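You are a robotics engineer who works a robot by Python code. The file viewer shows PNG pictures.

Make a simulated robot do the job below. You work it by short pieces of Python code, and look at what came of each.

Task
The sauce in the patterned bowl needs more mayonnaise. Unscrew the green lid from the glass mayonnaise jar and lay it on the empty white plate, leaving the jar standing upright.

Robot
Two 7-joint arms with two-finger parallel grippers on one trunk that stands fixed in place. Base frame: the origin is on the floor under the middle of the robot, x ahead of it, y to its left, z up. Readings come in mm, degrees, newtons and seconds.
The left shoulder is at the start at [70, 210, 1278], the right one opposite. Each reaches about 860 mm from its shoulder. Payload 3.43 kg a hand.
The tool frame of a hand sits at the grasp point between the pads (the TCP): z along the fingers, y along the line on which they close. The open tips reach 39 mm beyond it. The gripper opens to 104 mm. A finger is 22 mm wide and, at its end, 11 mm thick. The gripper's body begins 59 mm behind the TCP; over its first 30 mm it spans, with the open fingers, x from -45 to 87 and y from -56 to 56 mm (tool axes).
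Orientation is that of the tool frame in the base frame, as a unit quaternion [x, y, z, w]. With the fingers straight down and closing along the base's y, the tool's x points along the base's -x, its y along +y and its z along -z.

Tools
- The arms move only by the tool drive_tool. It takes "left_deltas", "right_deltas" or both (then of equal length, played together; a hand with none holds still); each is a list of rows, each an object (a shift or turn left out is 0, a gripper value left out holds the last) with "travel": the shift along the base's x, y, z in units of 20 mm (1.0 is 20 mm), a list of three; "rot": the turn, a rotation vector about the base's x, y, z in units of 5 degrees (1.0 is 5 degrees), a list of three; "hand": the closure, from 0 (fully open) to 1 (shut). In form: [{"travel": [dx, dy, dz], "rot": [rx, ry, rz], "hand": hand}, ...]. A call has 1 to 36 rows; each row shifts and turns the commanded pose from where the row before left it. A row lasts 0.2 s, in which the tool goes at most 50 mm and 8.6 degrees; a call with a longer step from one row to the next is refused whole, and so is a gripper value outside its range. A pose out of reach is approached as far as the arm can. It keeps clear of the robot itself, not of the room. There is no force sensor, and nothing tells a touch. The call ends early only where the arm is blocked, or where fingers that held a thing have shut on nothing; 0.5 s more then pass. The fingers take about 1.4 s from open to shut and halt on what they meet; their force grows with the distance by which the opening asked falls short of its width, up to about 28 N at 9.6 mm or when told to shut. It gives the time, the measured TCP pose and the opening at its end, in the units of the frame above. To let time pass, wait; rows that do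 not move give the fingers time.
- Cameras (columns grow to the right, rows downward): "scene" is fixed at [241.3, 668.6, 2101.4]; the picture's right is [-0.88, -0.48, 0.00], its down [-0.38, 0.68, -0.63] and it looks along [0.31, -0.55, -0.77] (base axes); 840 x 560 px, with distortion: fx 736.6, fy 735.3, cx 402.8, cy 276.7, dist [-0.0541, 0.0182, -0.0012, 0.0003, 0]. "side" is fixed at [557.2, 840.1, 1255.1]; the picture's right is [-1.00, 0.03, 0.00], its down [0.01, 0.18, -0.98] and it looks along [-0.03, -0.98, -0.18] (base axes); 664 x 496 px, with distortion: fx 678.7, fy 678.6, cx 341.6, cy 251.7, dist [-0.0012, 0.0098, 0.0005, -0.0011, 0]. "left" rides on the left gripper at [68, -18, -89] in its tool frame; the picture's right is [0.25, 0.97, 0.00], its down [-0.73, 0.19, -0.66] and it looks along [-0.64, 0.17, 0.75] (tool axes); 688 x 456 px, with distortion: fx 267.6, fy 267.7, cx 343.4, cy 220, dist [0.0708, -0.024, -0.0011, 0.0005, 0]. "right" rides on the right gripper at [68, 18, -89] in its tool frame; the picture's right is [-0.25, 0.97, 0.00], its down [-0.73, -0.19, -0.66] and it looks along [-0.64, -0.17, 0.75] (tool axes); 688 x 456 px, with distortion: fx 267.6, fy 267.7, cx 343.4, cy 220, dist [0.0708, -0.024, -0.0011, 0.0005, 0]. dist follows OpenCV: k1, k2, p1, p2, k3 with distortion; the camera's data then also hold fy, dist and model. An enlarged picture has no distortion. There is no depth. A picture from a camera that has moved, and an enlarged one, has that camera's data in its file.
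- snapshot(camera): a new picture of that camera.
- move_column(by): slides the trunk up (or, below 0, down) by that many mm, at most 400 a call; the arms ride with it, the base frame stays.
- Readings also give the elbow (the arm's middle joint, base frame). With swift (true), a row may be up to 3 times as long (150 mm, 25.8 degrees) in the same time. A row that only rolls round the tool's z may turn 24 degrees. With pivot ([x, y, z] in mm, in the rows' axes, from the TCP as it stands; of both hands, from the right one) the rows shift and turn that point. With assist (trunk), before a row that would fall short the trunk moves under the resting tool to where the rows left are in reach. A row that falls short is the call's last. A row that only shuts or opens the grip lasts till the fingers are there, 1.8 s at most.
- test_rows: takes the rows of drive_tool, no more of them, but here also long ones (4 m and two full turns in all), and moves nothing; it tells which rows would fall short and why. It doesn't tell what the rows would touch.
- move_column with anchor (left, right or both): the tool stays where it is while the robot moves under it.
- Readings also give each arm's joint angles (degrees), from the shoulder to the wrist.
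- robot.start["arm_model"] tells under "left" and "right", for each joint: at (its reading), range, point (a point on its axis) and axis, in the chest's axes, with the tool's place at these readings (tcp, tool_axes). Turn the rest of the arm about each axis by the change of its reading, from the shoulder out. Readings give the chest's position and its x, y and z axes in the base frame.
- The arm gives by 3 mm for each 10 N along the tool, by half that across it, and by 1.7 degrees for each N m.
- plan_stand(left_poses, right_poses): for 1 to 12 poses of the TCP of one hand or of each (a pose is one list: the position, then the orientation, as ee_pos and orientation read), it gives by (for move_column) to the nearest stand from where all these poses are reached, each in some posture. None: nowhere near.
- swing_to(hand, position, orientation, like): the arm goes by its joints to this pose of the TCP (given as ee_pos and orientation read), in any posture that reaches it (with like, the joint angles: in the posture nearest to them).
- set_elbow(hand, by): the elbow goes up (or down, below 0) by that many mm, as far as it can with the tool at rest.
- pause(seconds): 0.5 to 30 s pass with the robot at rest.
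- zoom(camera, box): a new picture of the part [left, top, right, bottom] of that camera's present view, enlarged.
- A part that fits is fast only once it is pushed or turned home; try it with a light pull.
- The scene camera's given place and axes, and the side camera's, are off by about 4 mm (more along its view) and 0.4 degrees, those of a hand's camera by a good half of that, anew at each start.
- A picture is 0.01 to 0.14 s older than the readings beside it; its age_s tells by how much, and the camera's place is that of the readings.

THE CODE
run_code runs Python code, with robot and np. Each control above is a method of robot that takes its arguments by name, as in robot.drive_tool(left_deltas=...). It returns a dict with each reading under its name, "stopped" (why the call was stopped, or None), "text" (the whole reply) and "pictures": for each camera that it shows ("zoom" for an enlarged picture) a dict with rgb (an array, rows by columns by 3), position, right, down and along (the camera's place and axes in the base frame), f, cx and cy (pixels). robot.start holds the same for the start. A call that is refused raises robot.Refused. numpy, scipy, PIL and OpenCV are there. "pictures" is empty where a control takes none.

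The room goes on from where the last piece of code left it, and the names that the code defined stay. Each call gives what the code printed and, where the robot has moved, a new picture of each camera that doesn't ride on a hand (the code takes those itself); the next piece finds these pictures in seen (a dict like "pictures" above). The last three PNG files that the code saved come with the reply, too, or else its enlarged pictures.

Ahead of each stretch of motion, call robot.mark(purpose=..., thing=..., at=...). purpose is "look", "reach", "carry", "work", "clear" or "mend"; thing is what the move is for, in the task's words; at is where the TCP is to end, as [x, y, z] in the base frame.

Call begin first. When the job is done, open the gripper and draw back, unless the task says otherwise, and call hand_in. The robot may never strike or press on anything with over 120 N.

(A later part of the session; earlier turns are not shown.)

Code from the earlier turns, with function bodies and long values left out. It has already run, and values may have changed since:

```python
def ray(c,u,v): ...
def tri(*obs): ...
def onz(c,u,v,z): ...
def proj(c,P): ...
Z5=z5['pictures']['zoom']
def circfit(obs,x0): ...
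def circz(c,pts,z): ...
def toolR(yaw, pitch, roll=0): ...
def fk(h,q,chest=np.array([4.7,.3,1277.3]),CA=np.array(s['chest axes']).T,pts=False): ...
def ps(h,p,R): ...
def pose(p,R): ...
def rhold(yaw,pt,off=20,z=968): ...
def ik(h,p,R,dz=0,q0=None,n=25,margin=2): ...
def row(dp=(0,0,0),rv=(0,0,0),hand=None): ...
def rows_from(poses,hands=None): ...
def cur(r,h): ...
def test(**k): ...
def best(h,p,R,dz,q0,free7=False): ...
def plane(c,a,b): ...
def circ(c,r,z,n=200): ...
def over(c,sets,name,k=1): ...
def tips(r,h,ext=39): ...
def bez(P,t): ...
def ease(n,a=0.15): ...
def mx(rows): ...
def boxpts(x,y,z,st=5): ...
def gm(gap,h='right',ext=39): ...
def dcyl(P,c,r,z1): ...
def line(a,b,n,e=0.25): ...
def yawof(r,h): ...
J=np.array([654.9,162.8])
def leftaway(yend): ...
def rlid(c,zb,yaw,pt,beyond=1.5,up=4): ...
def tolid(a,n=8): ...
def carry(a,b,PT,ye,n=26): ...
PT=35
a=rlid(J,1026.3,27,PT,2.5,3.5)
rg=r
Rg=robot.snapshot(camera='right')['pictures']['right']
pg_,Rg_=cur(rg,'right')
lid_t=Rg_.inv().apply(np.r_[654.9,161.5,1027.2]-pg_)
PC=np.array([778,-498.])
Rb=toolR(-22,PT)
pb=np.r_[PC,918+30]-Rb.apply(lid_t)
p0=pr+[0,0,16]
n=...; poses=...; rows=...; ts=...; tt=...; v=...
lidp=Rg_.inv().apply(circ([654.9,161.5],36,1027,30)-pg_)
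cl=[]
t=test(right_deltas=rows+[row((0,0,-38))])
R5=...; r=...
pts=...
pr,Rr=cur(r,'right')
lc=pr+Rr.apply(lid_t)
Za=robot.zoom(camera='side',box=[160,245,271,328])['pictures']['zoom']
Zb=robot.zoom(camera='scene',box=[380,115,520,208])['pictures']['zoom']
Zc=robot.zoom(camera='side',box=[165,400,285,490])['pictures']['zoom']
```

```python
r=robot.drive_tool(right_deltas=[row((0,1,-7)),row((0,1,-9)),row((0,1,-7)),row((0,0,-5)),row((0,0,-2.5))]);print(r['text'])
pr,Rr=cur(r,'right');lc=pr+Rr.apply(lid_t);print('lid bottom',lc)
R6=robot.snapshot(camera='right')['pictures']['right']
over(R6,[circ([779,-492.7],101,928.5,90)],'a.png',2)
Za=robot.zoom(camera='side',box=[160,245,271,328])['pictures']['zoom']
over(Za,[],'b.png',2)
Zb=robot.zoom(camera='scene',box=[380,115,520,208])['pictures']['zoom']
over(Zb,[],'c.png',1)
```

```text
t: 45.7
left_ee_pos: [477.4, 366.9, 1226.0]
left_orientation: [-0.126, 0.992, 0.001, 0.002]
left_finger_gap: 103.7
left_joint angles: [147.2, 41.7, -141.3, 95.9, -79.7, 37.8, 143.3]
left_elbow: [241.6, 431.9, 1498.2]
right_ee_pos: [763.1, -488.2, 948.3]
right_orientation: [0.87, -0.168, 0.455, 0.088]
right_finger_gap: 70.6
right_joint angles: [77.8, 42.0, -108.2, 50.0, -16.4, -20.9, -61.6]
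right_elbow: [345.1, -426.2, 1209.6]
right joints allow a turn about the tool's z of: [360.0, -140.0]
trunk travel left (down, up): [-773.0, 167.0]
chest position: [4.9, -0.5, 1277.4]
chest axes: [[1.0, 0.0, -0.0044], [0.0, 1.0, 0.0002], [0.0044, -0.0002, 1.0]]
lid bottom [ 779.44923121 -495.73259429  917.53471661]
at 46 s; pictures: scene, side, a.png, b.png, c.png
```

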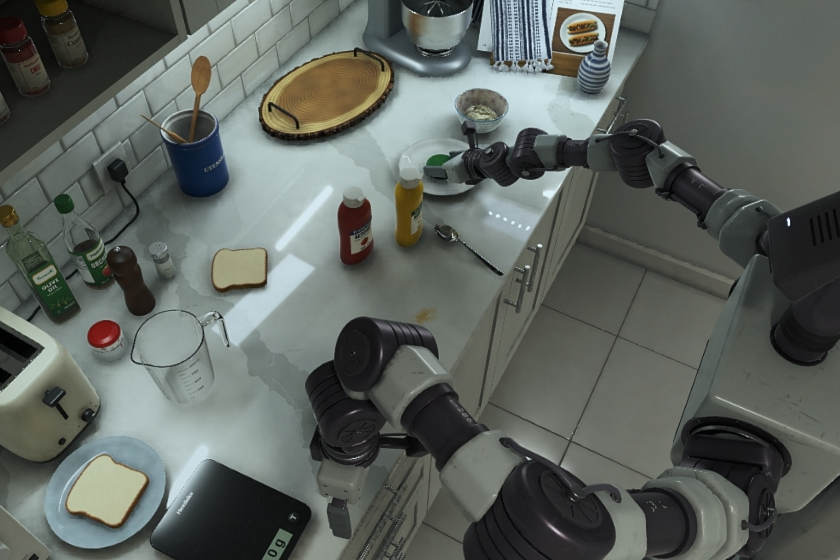

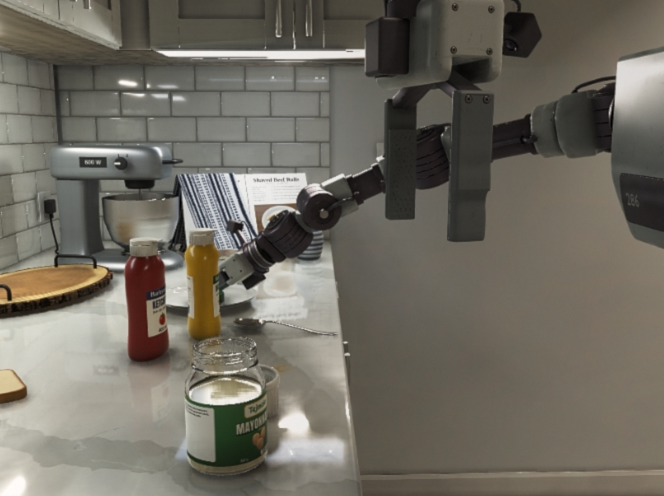

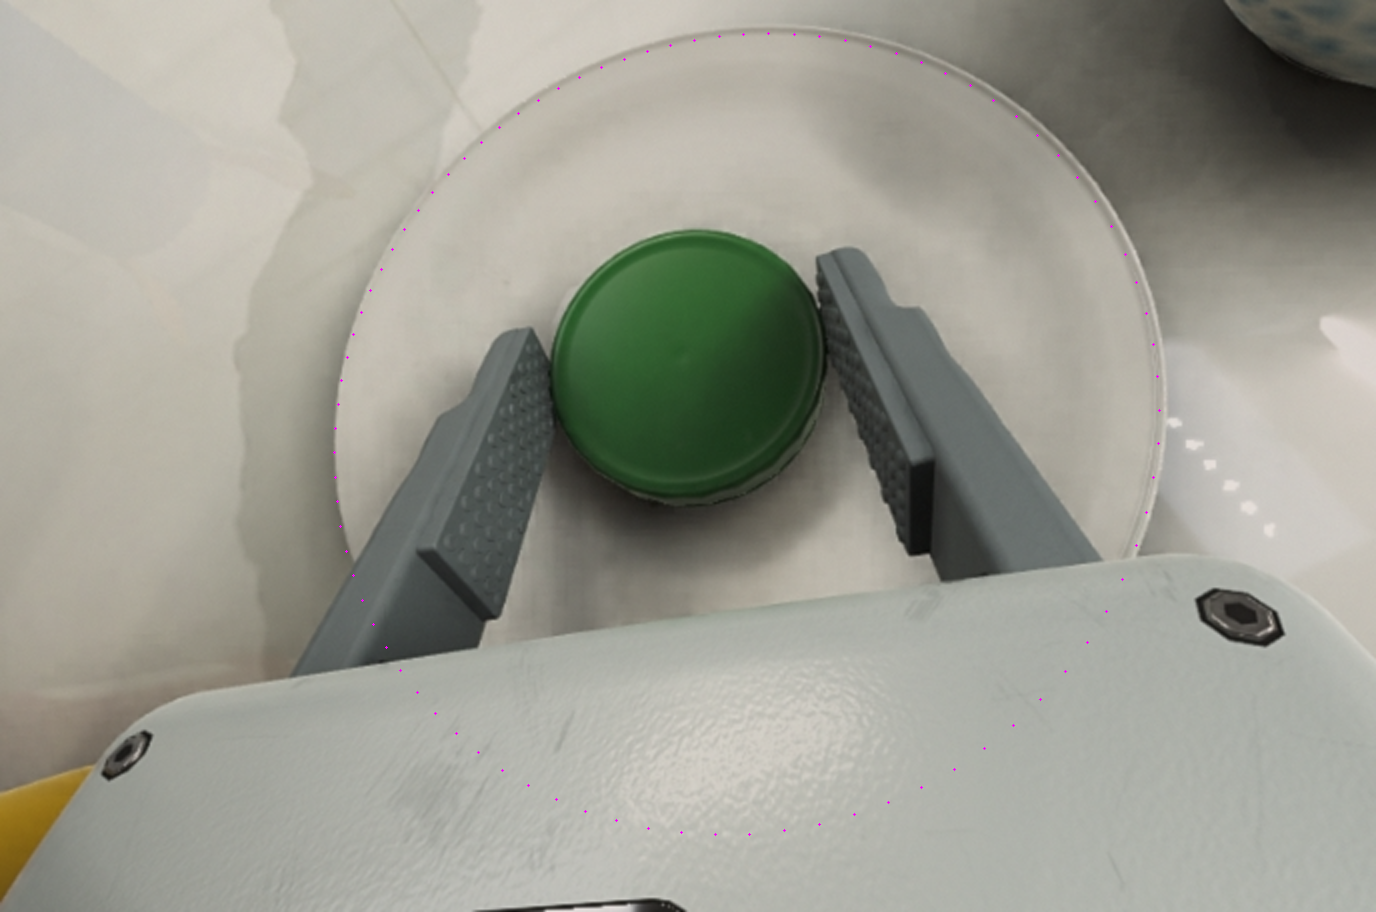

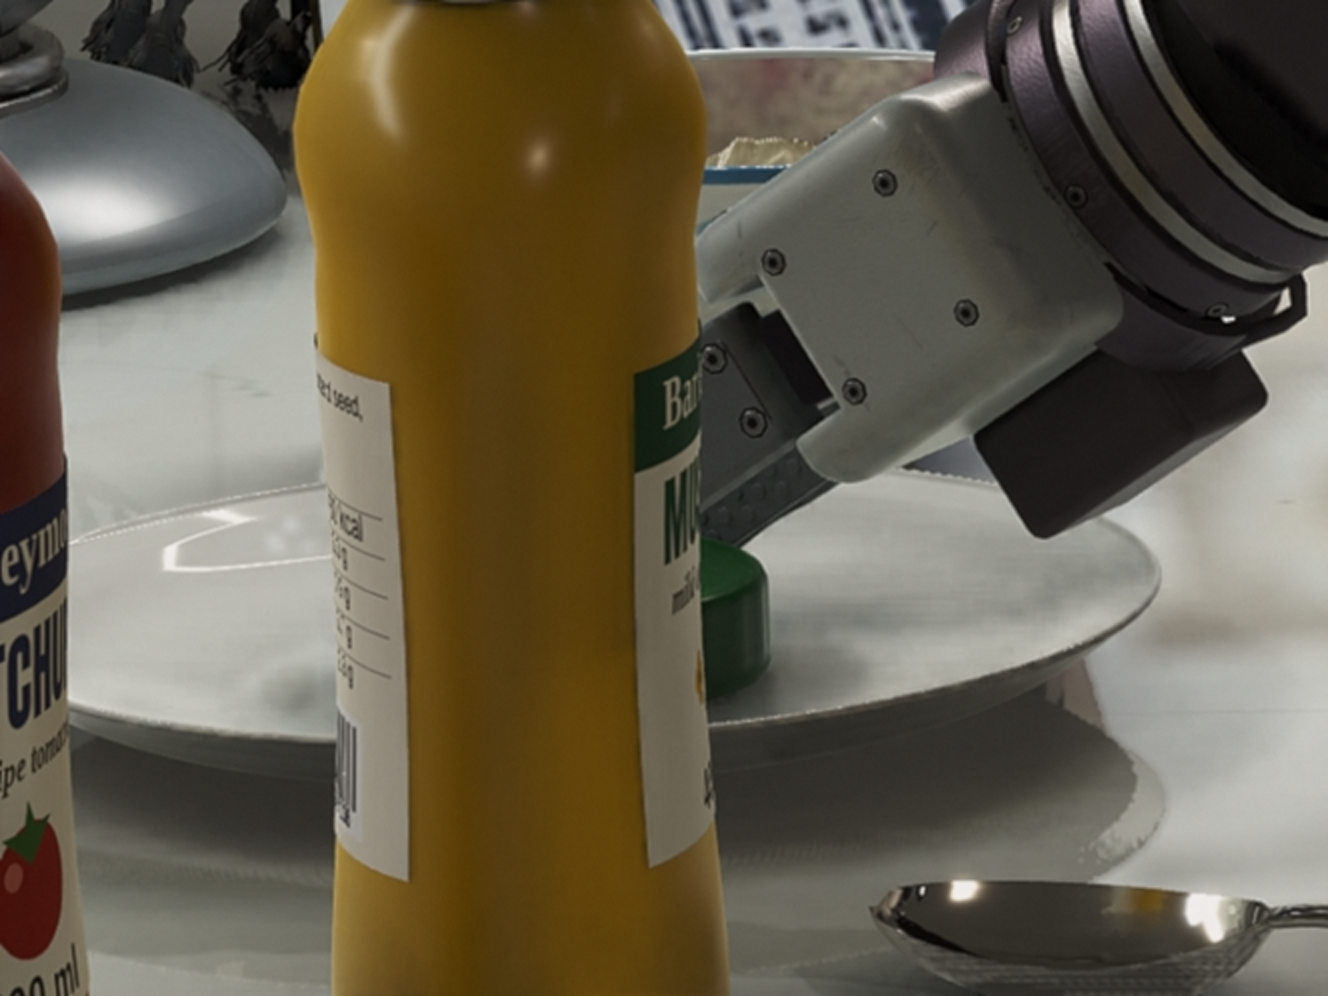

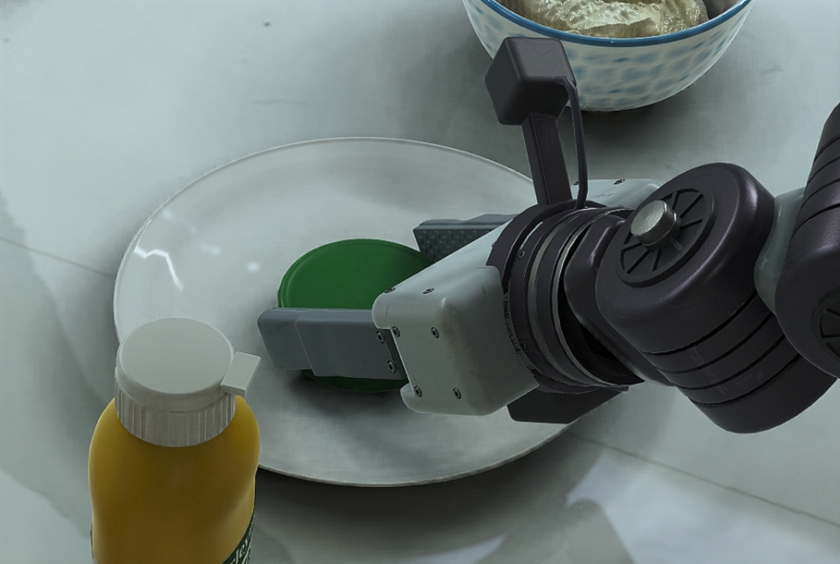

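```python
pr,Rr=cur(r,'right')
pe=pr+[-140,35,135]
poses=[(bez([pr,pr+[-25,10,55],pe],t),Rr) for t in ease(9,.3)]
rows=[row(hand=0.19)]+rows_from(poses,hands=[.19,.19]+[0]*7)
g=gm(104);print(mx(rows),[round(dcyl(p+R.apply(g),[750,-278],36,1095)) for p,R in poses])
t=test(right_deltas=rows);print(t)
if t.startswith('every'):
    robot.mark(purpose='clear',thing='green lid',at=pe.tolist())
    r=robot.drive_tool(right_deltas=rows);print(r['text'])
    Zb=robot.zoom(camera='scene',box=[370,70,530,260])['pictures']['zoom'];over(Zb,[],'a.png',1)
    Za=robot.zoom(camera='side',box=[150,320,310,480])['pictures']['zoom'];over(Za,[],'b.png',1)
    over(robot.snapshot(camera='left')['pictures']['left'],[],'c.png',2)
```

```text
(np.float64(36.7), np.float64(0.0)) [92, 91, 90, 88, 89, 92, 96, 101, 106, 109]
every row is in reach
t: 48.4
left_ee_pos: [477.7, 366.6, 1225.9]
left_orientation: [-0.126, 0.992, 0.002, 0.002]
left_finger_gap: 103.7
left_joint angles: [147.0, 41.6, -141.3, 95.7, -79.5, 37.8, 143.3]
left_elbow: [238.9, 432.4, 1500.1]
right_ee_pos: [621.2, -452.4, 1082.7]
right_orientation: [0.869, -0.172, 0.455, 0.09]
right_finger_gap: 103.5
right_joint angles: [96.0, 67.2, -102.9, 104.4, -45.8, -44.8, -46.0]
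right_elbow: [237.6, -524.6, 1291.5]
right joints allow a turn about the tool's z of: [230.0, -140.0]
trunk travel left (down, up): [-773.0, 167.0]
chest position: [4.7, -2.2, 1278.3]
chest axes: [[1.0, 0.0, -0.0038], [0.0, 1.0, 0.0004], [0.0038, -0.0004, 1.0]]
at 48 s; pictures: scene, side, a.png, b.png, c.png
```

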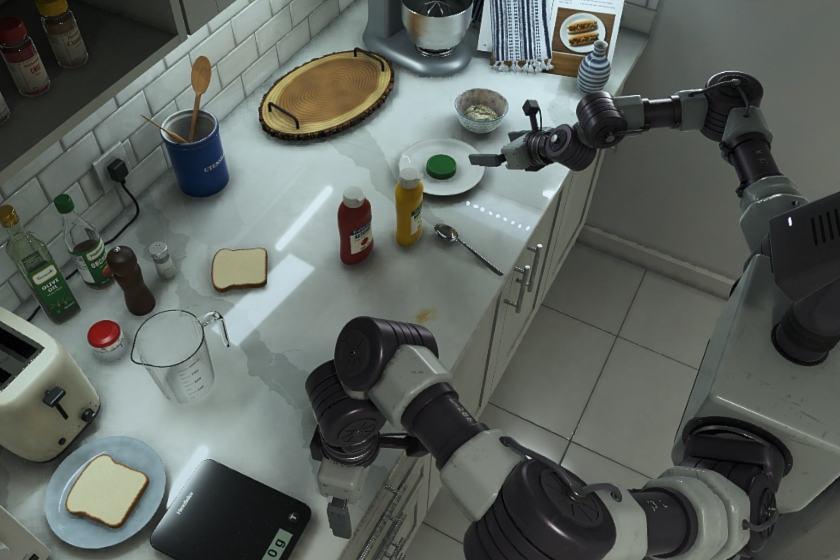

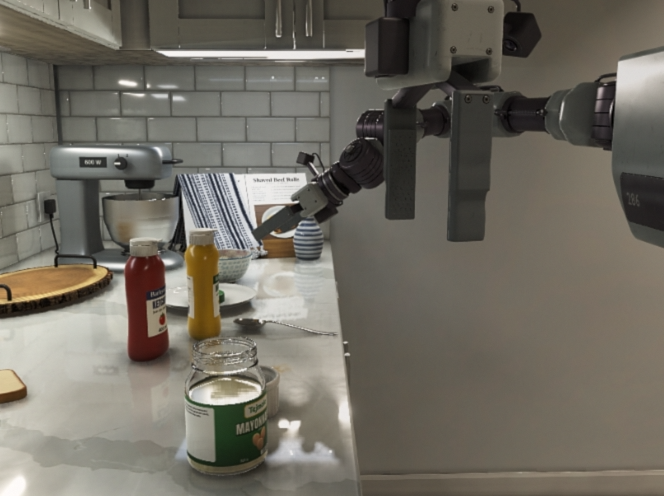

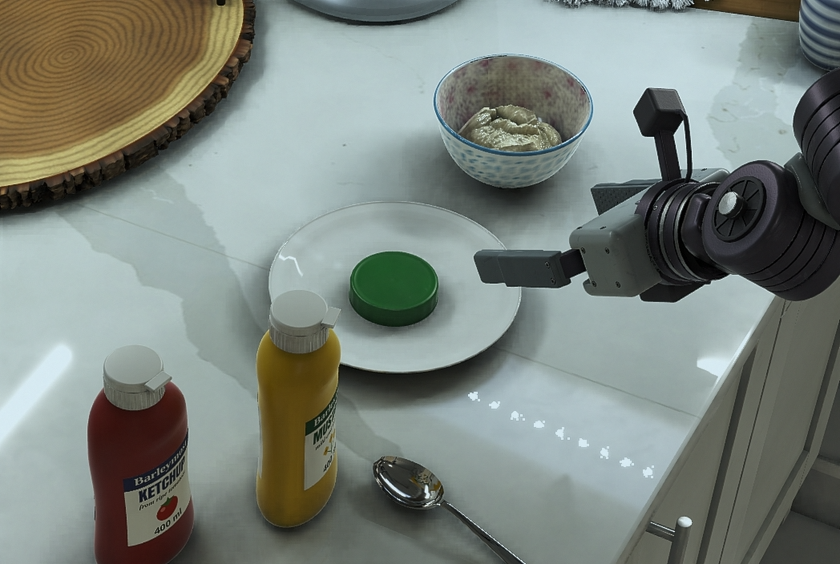

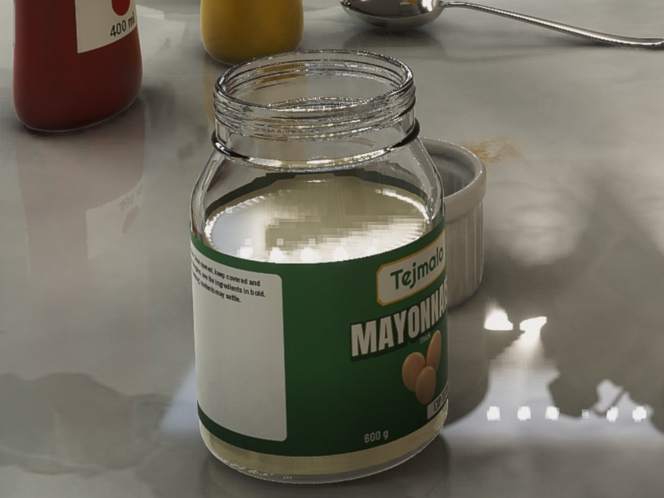

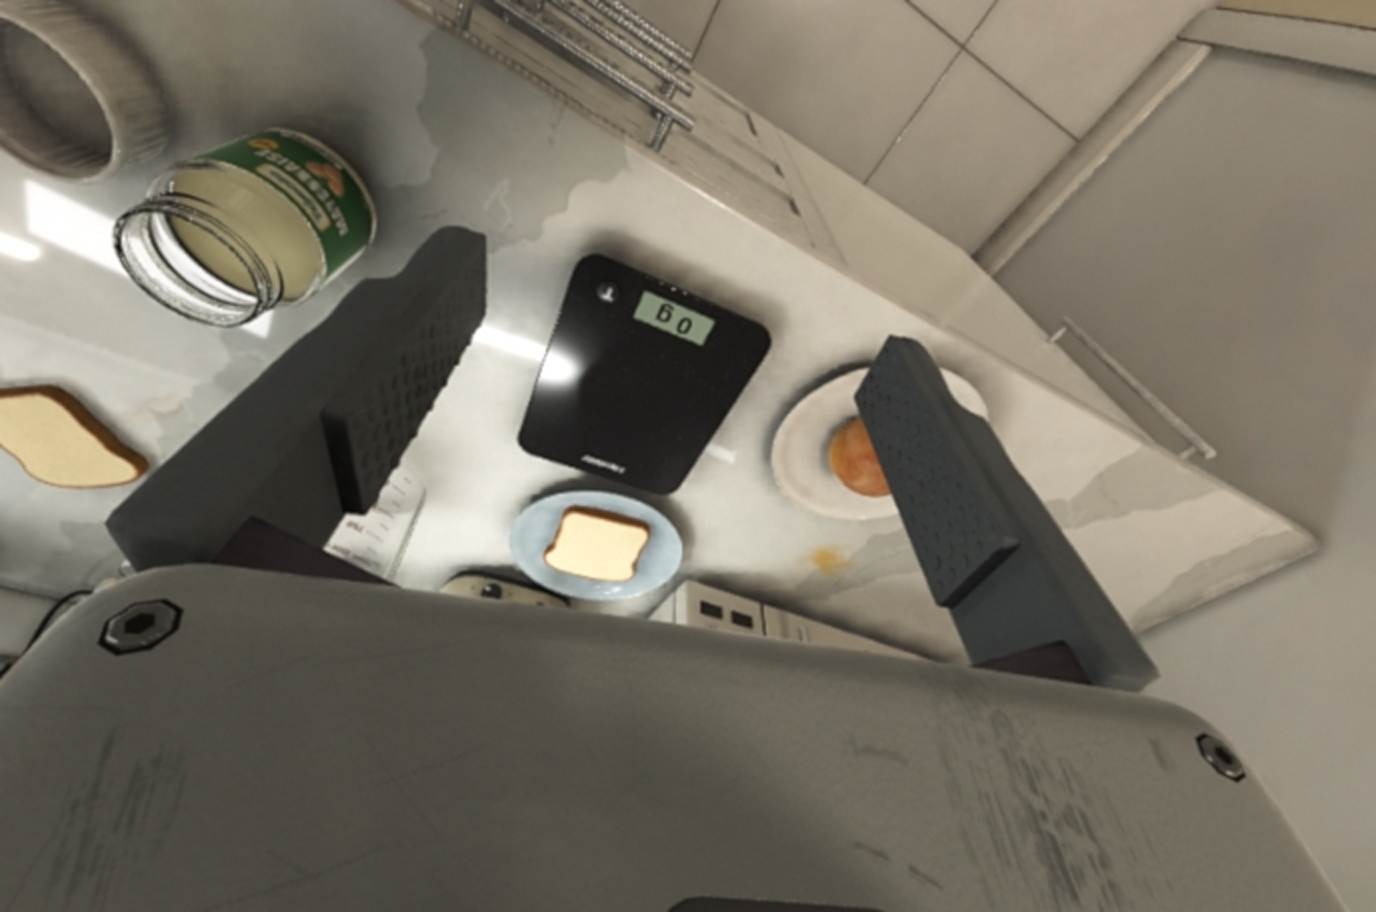

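Request:
hand_in()

```text
Handed in.
```

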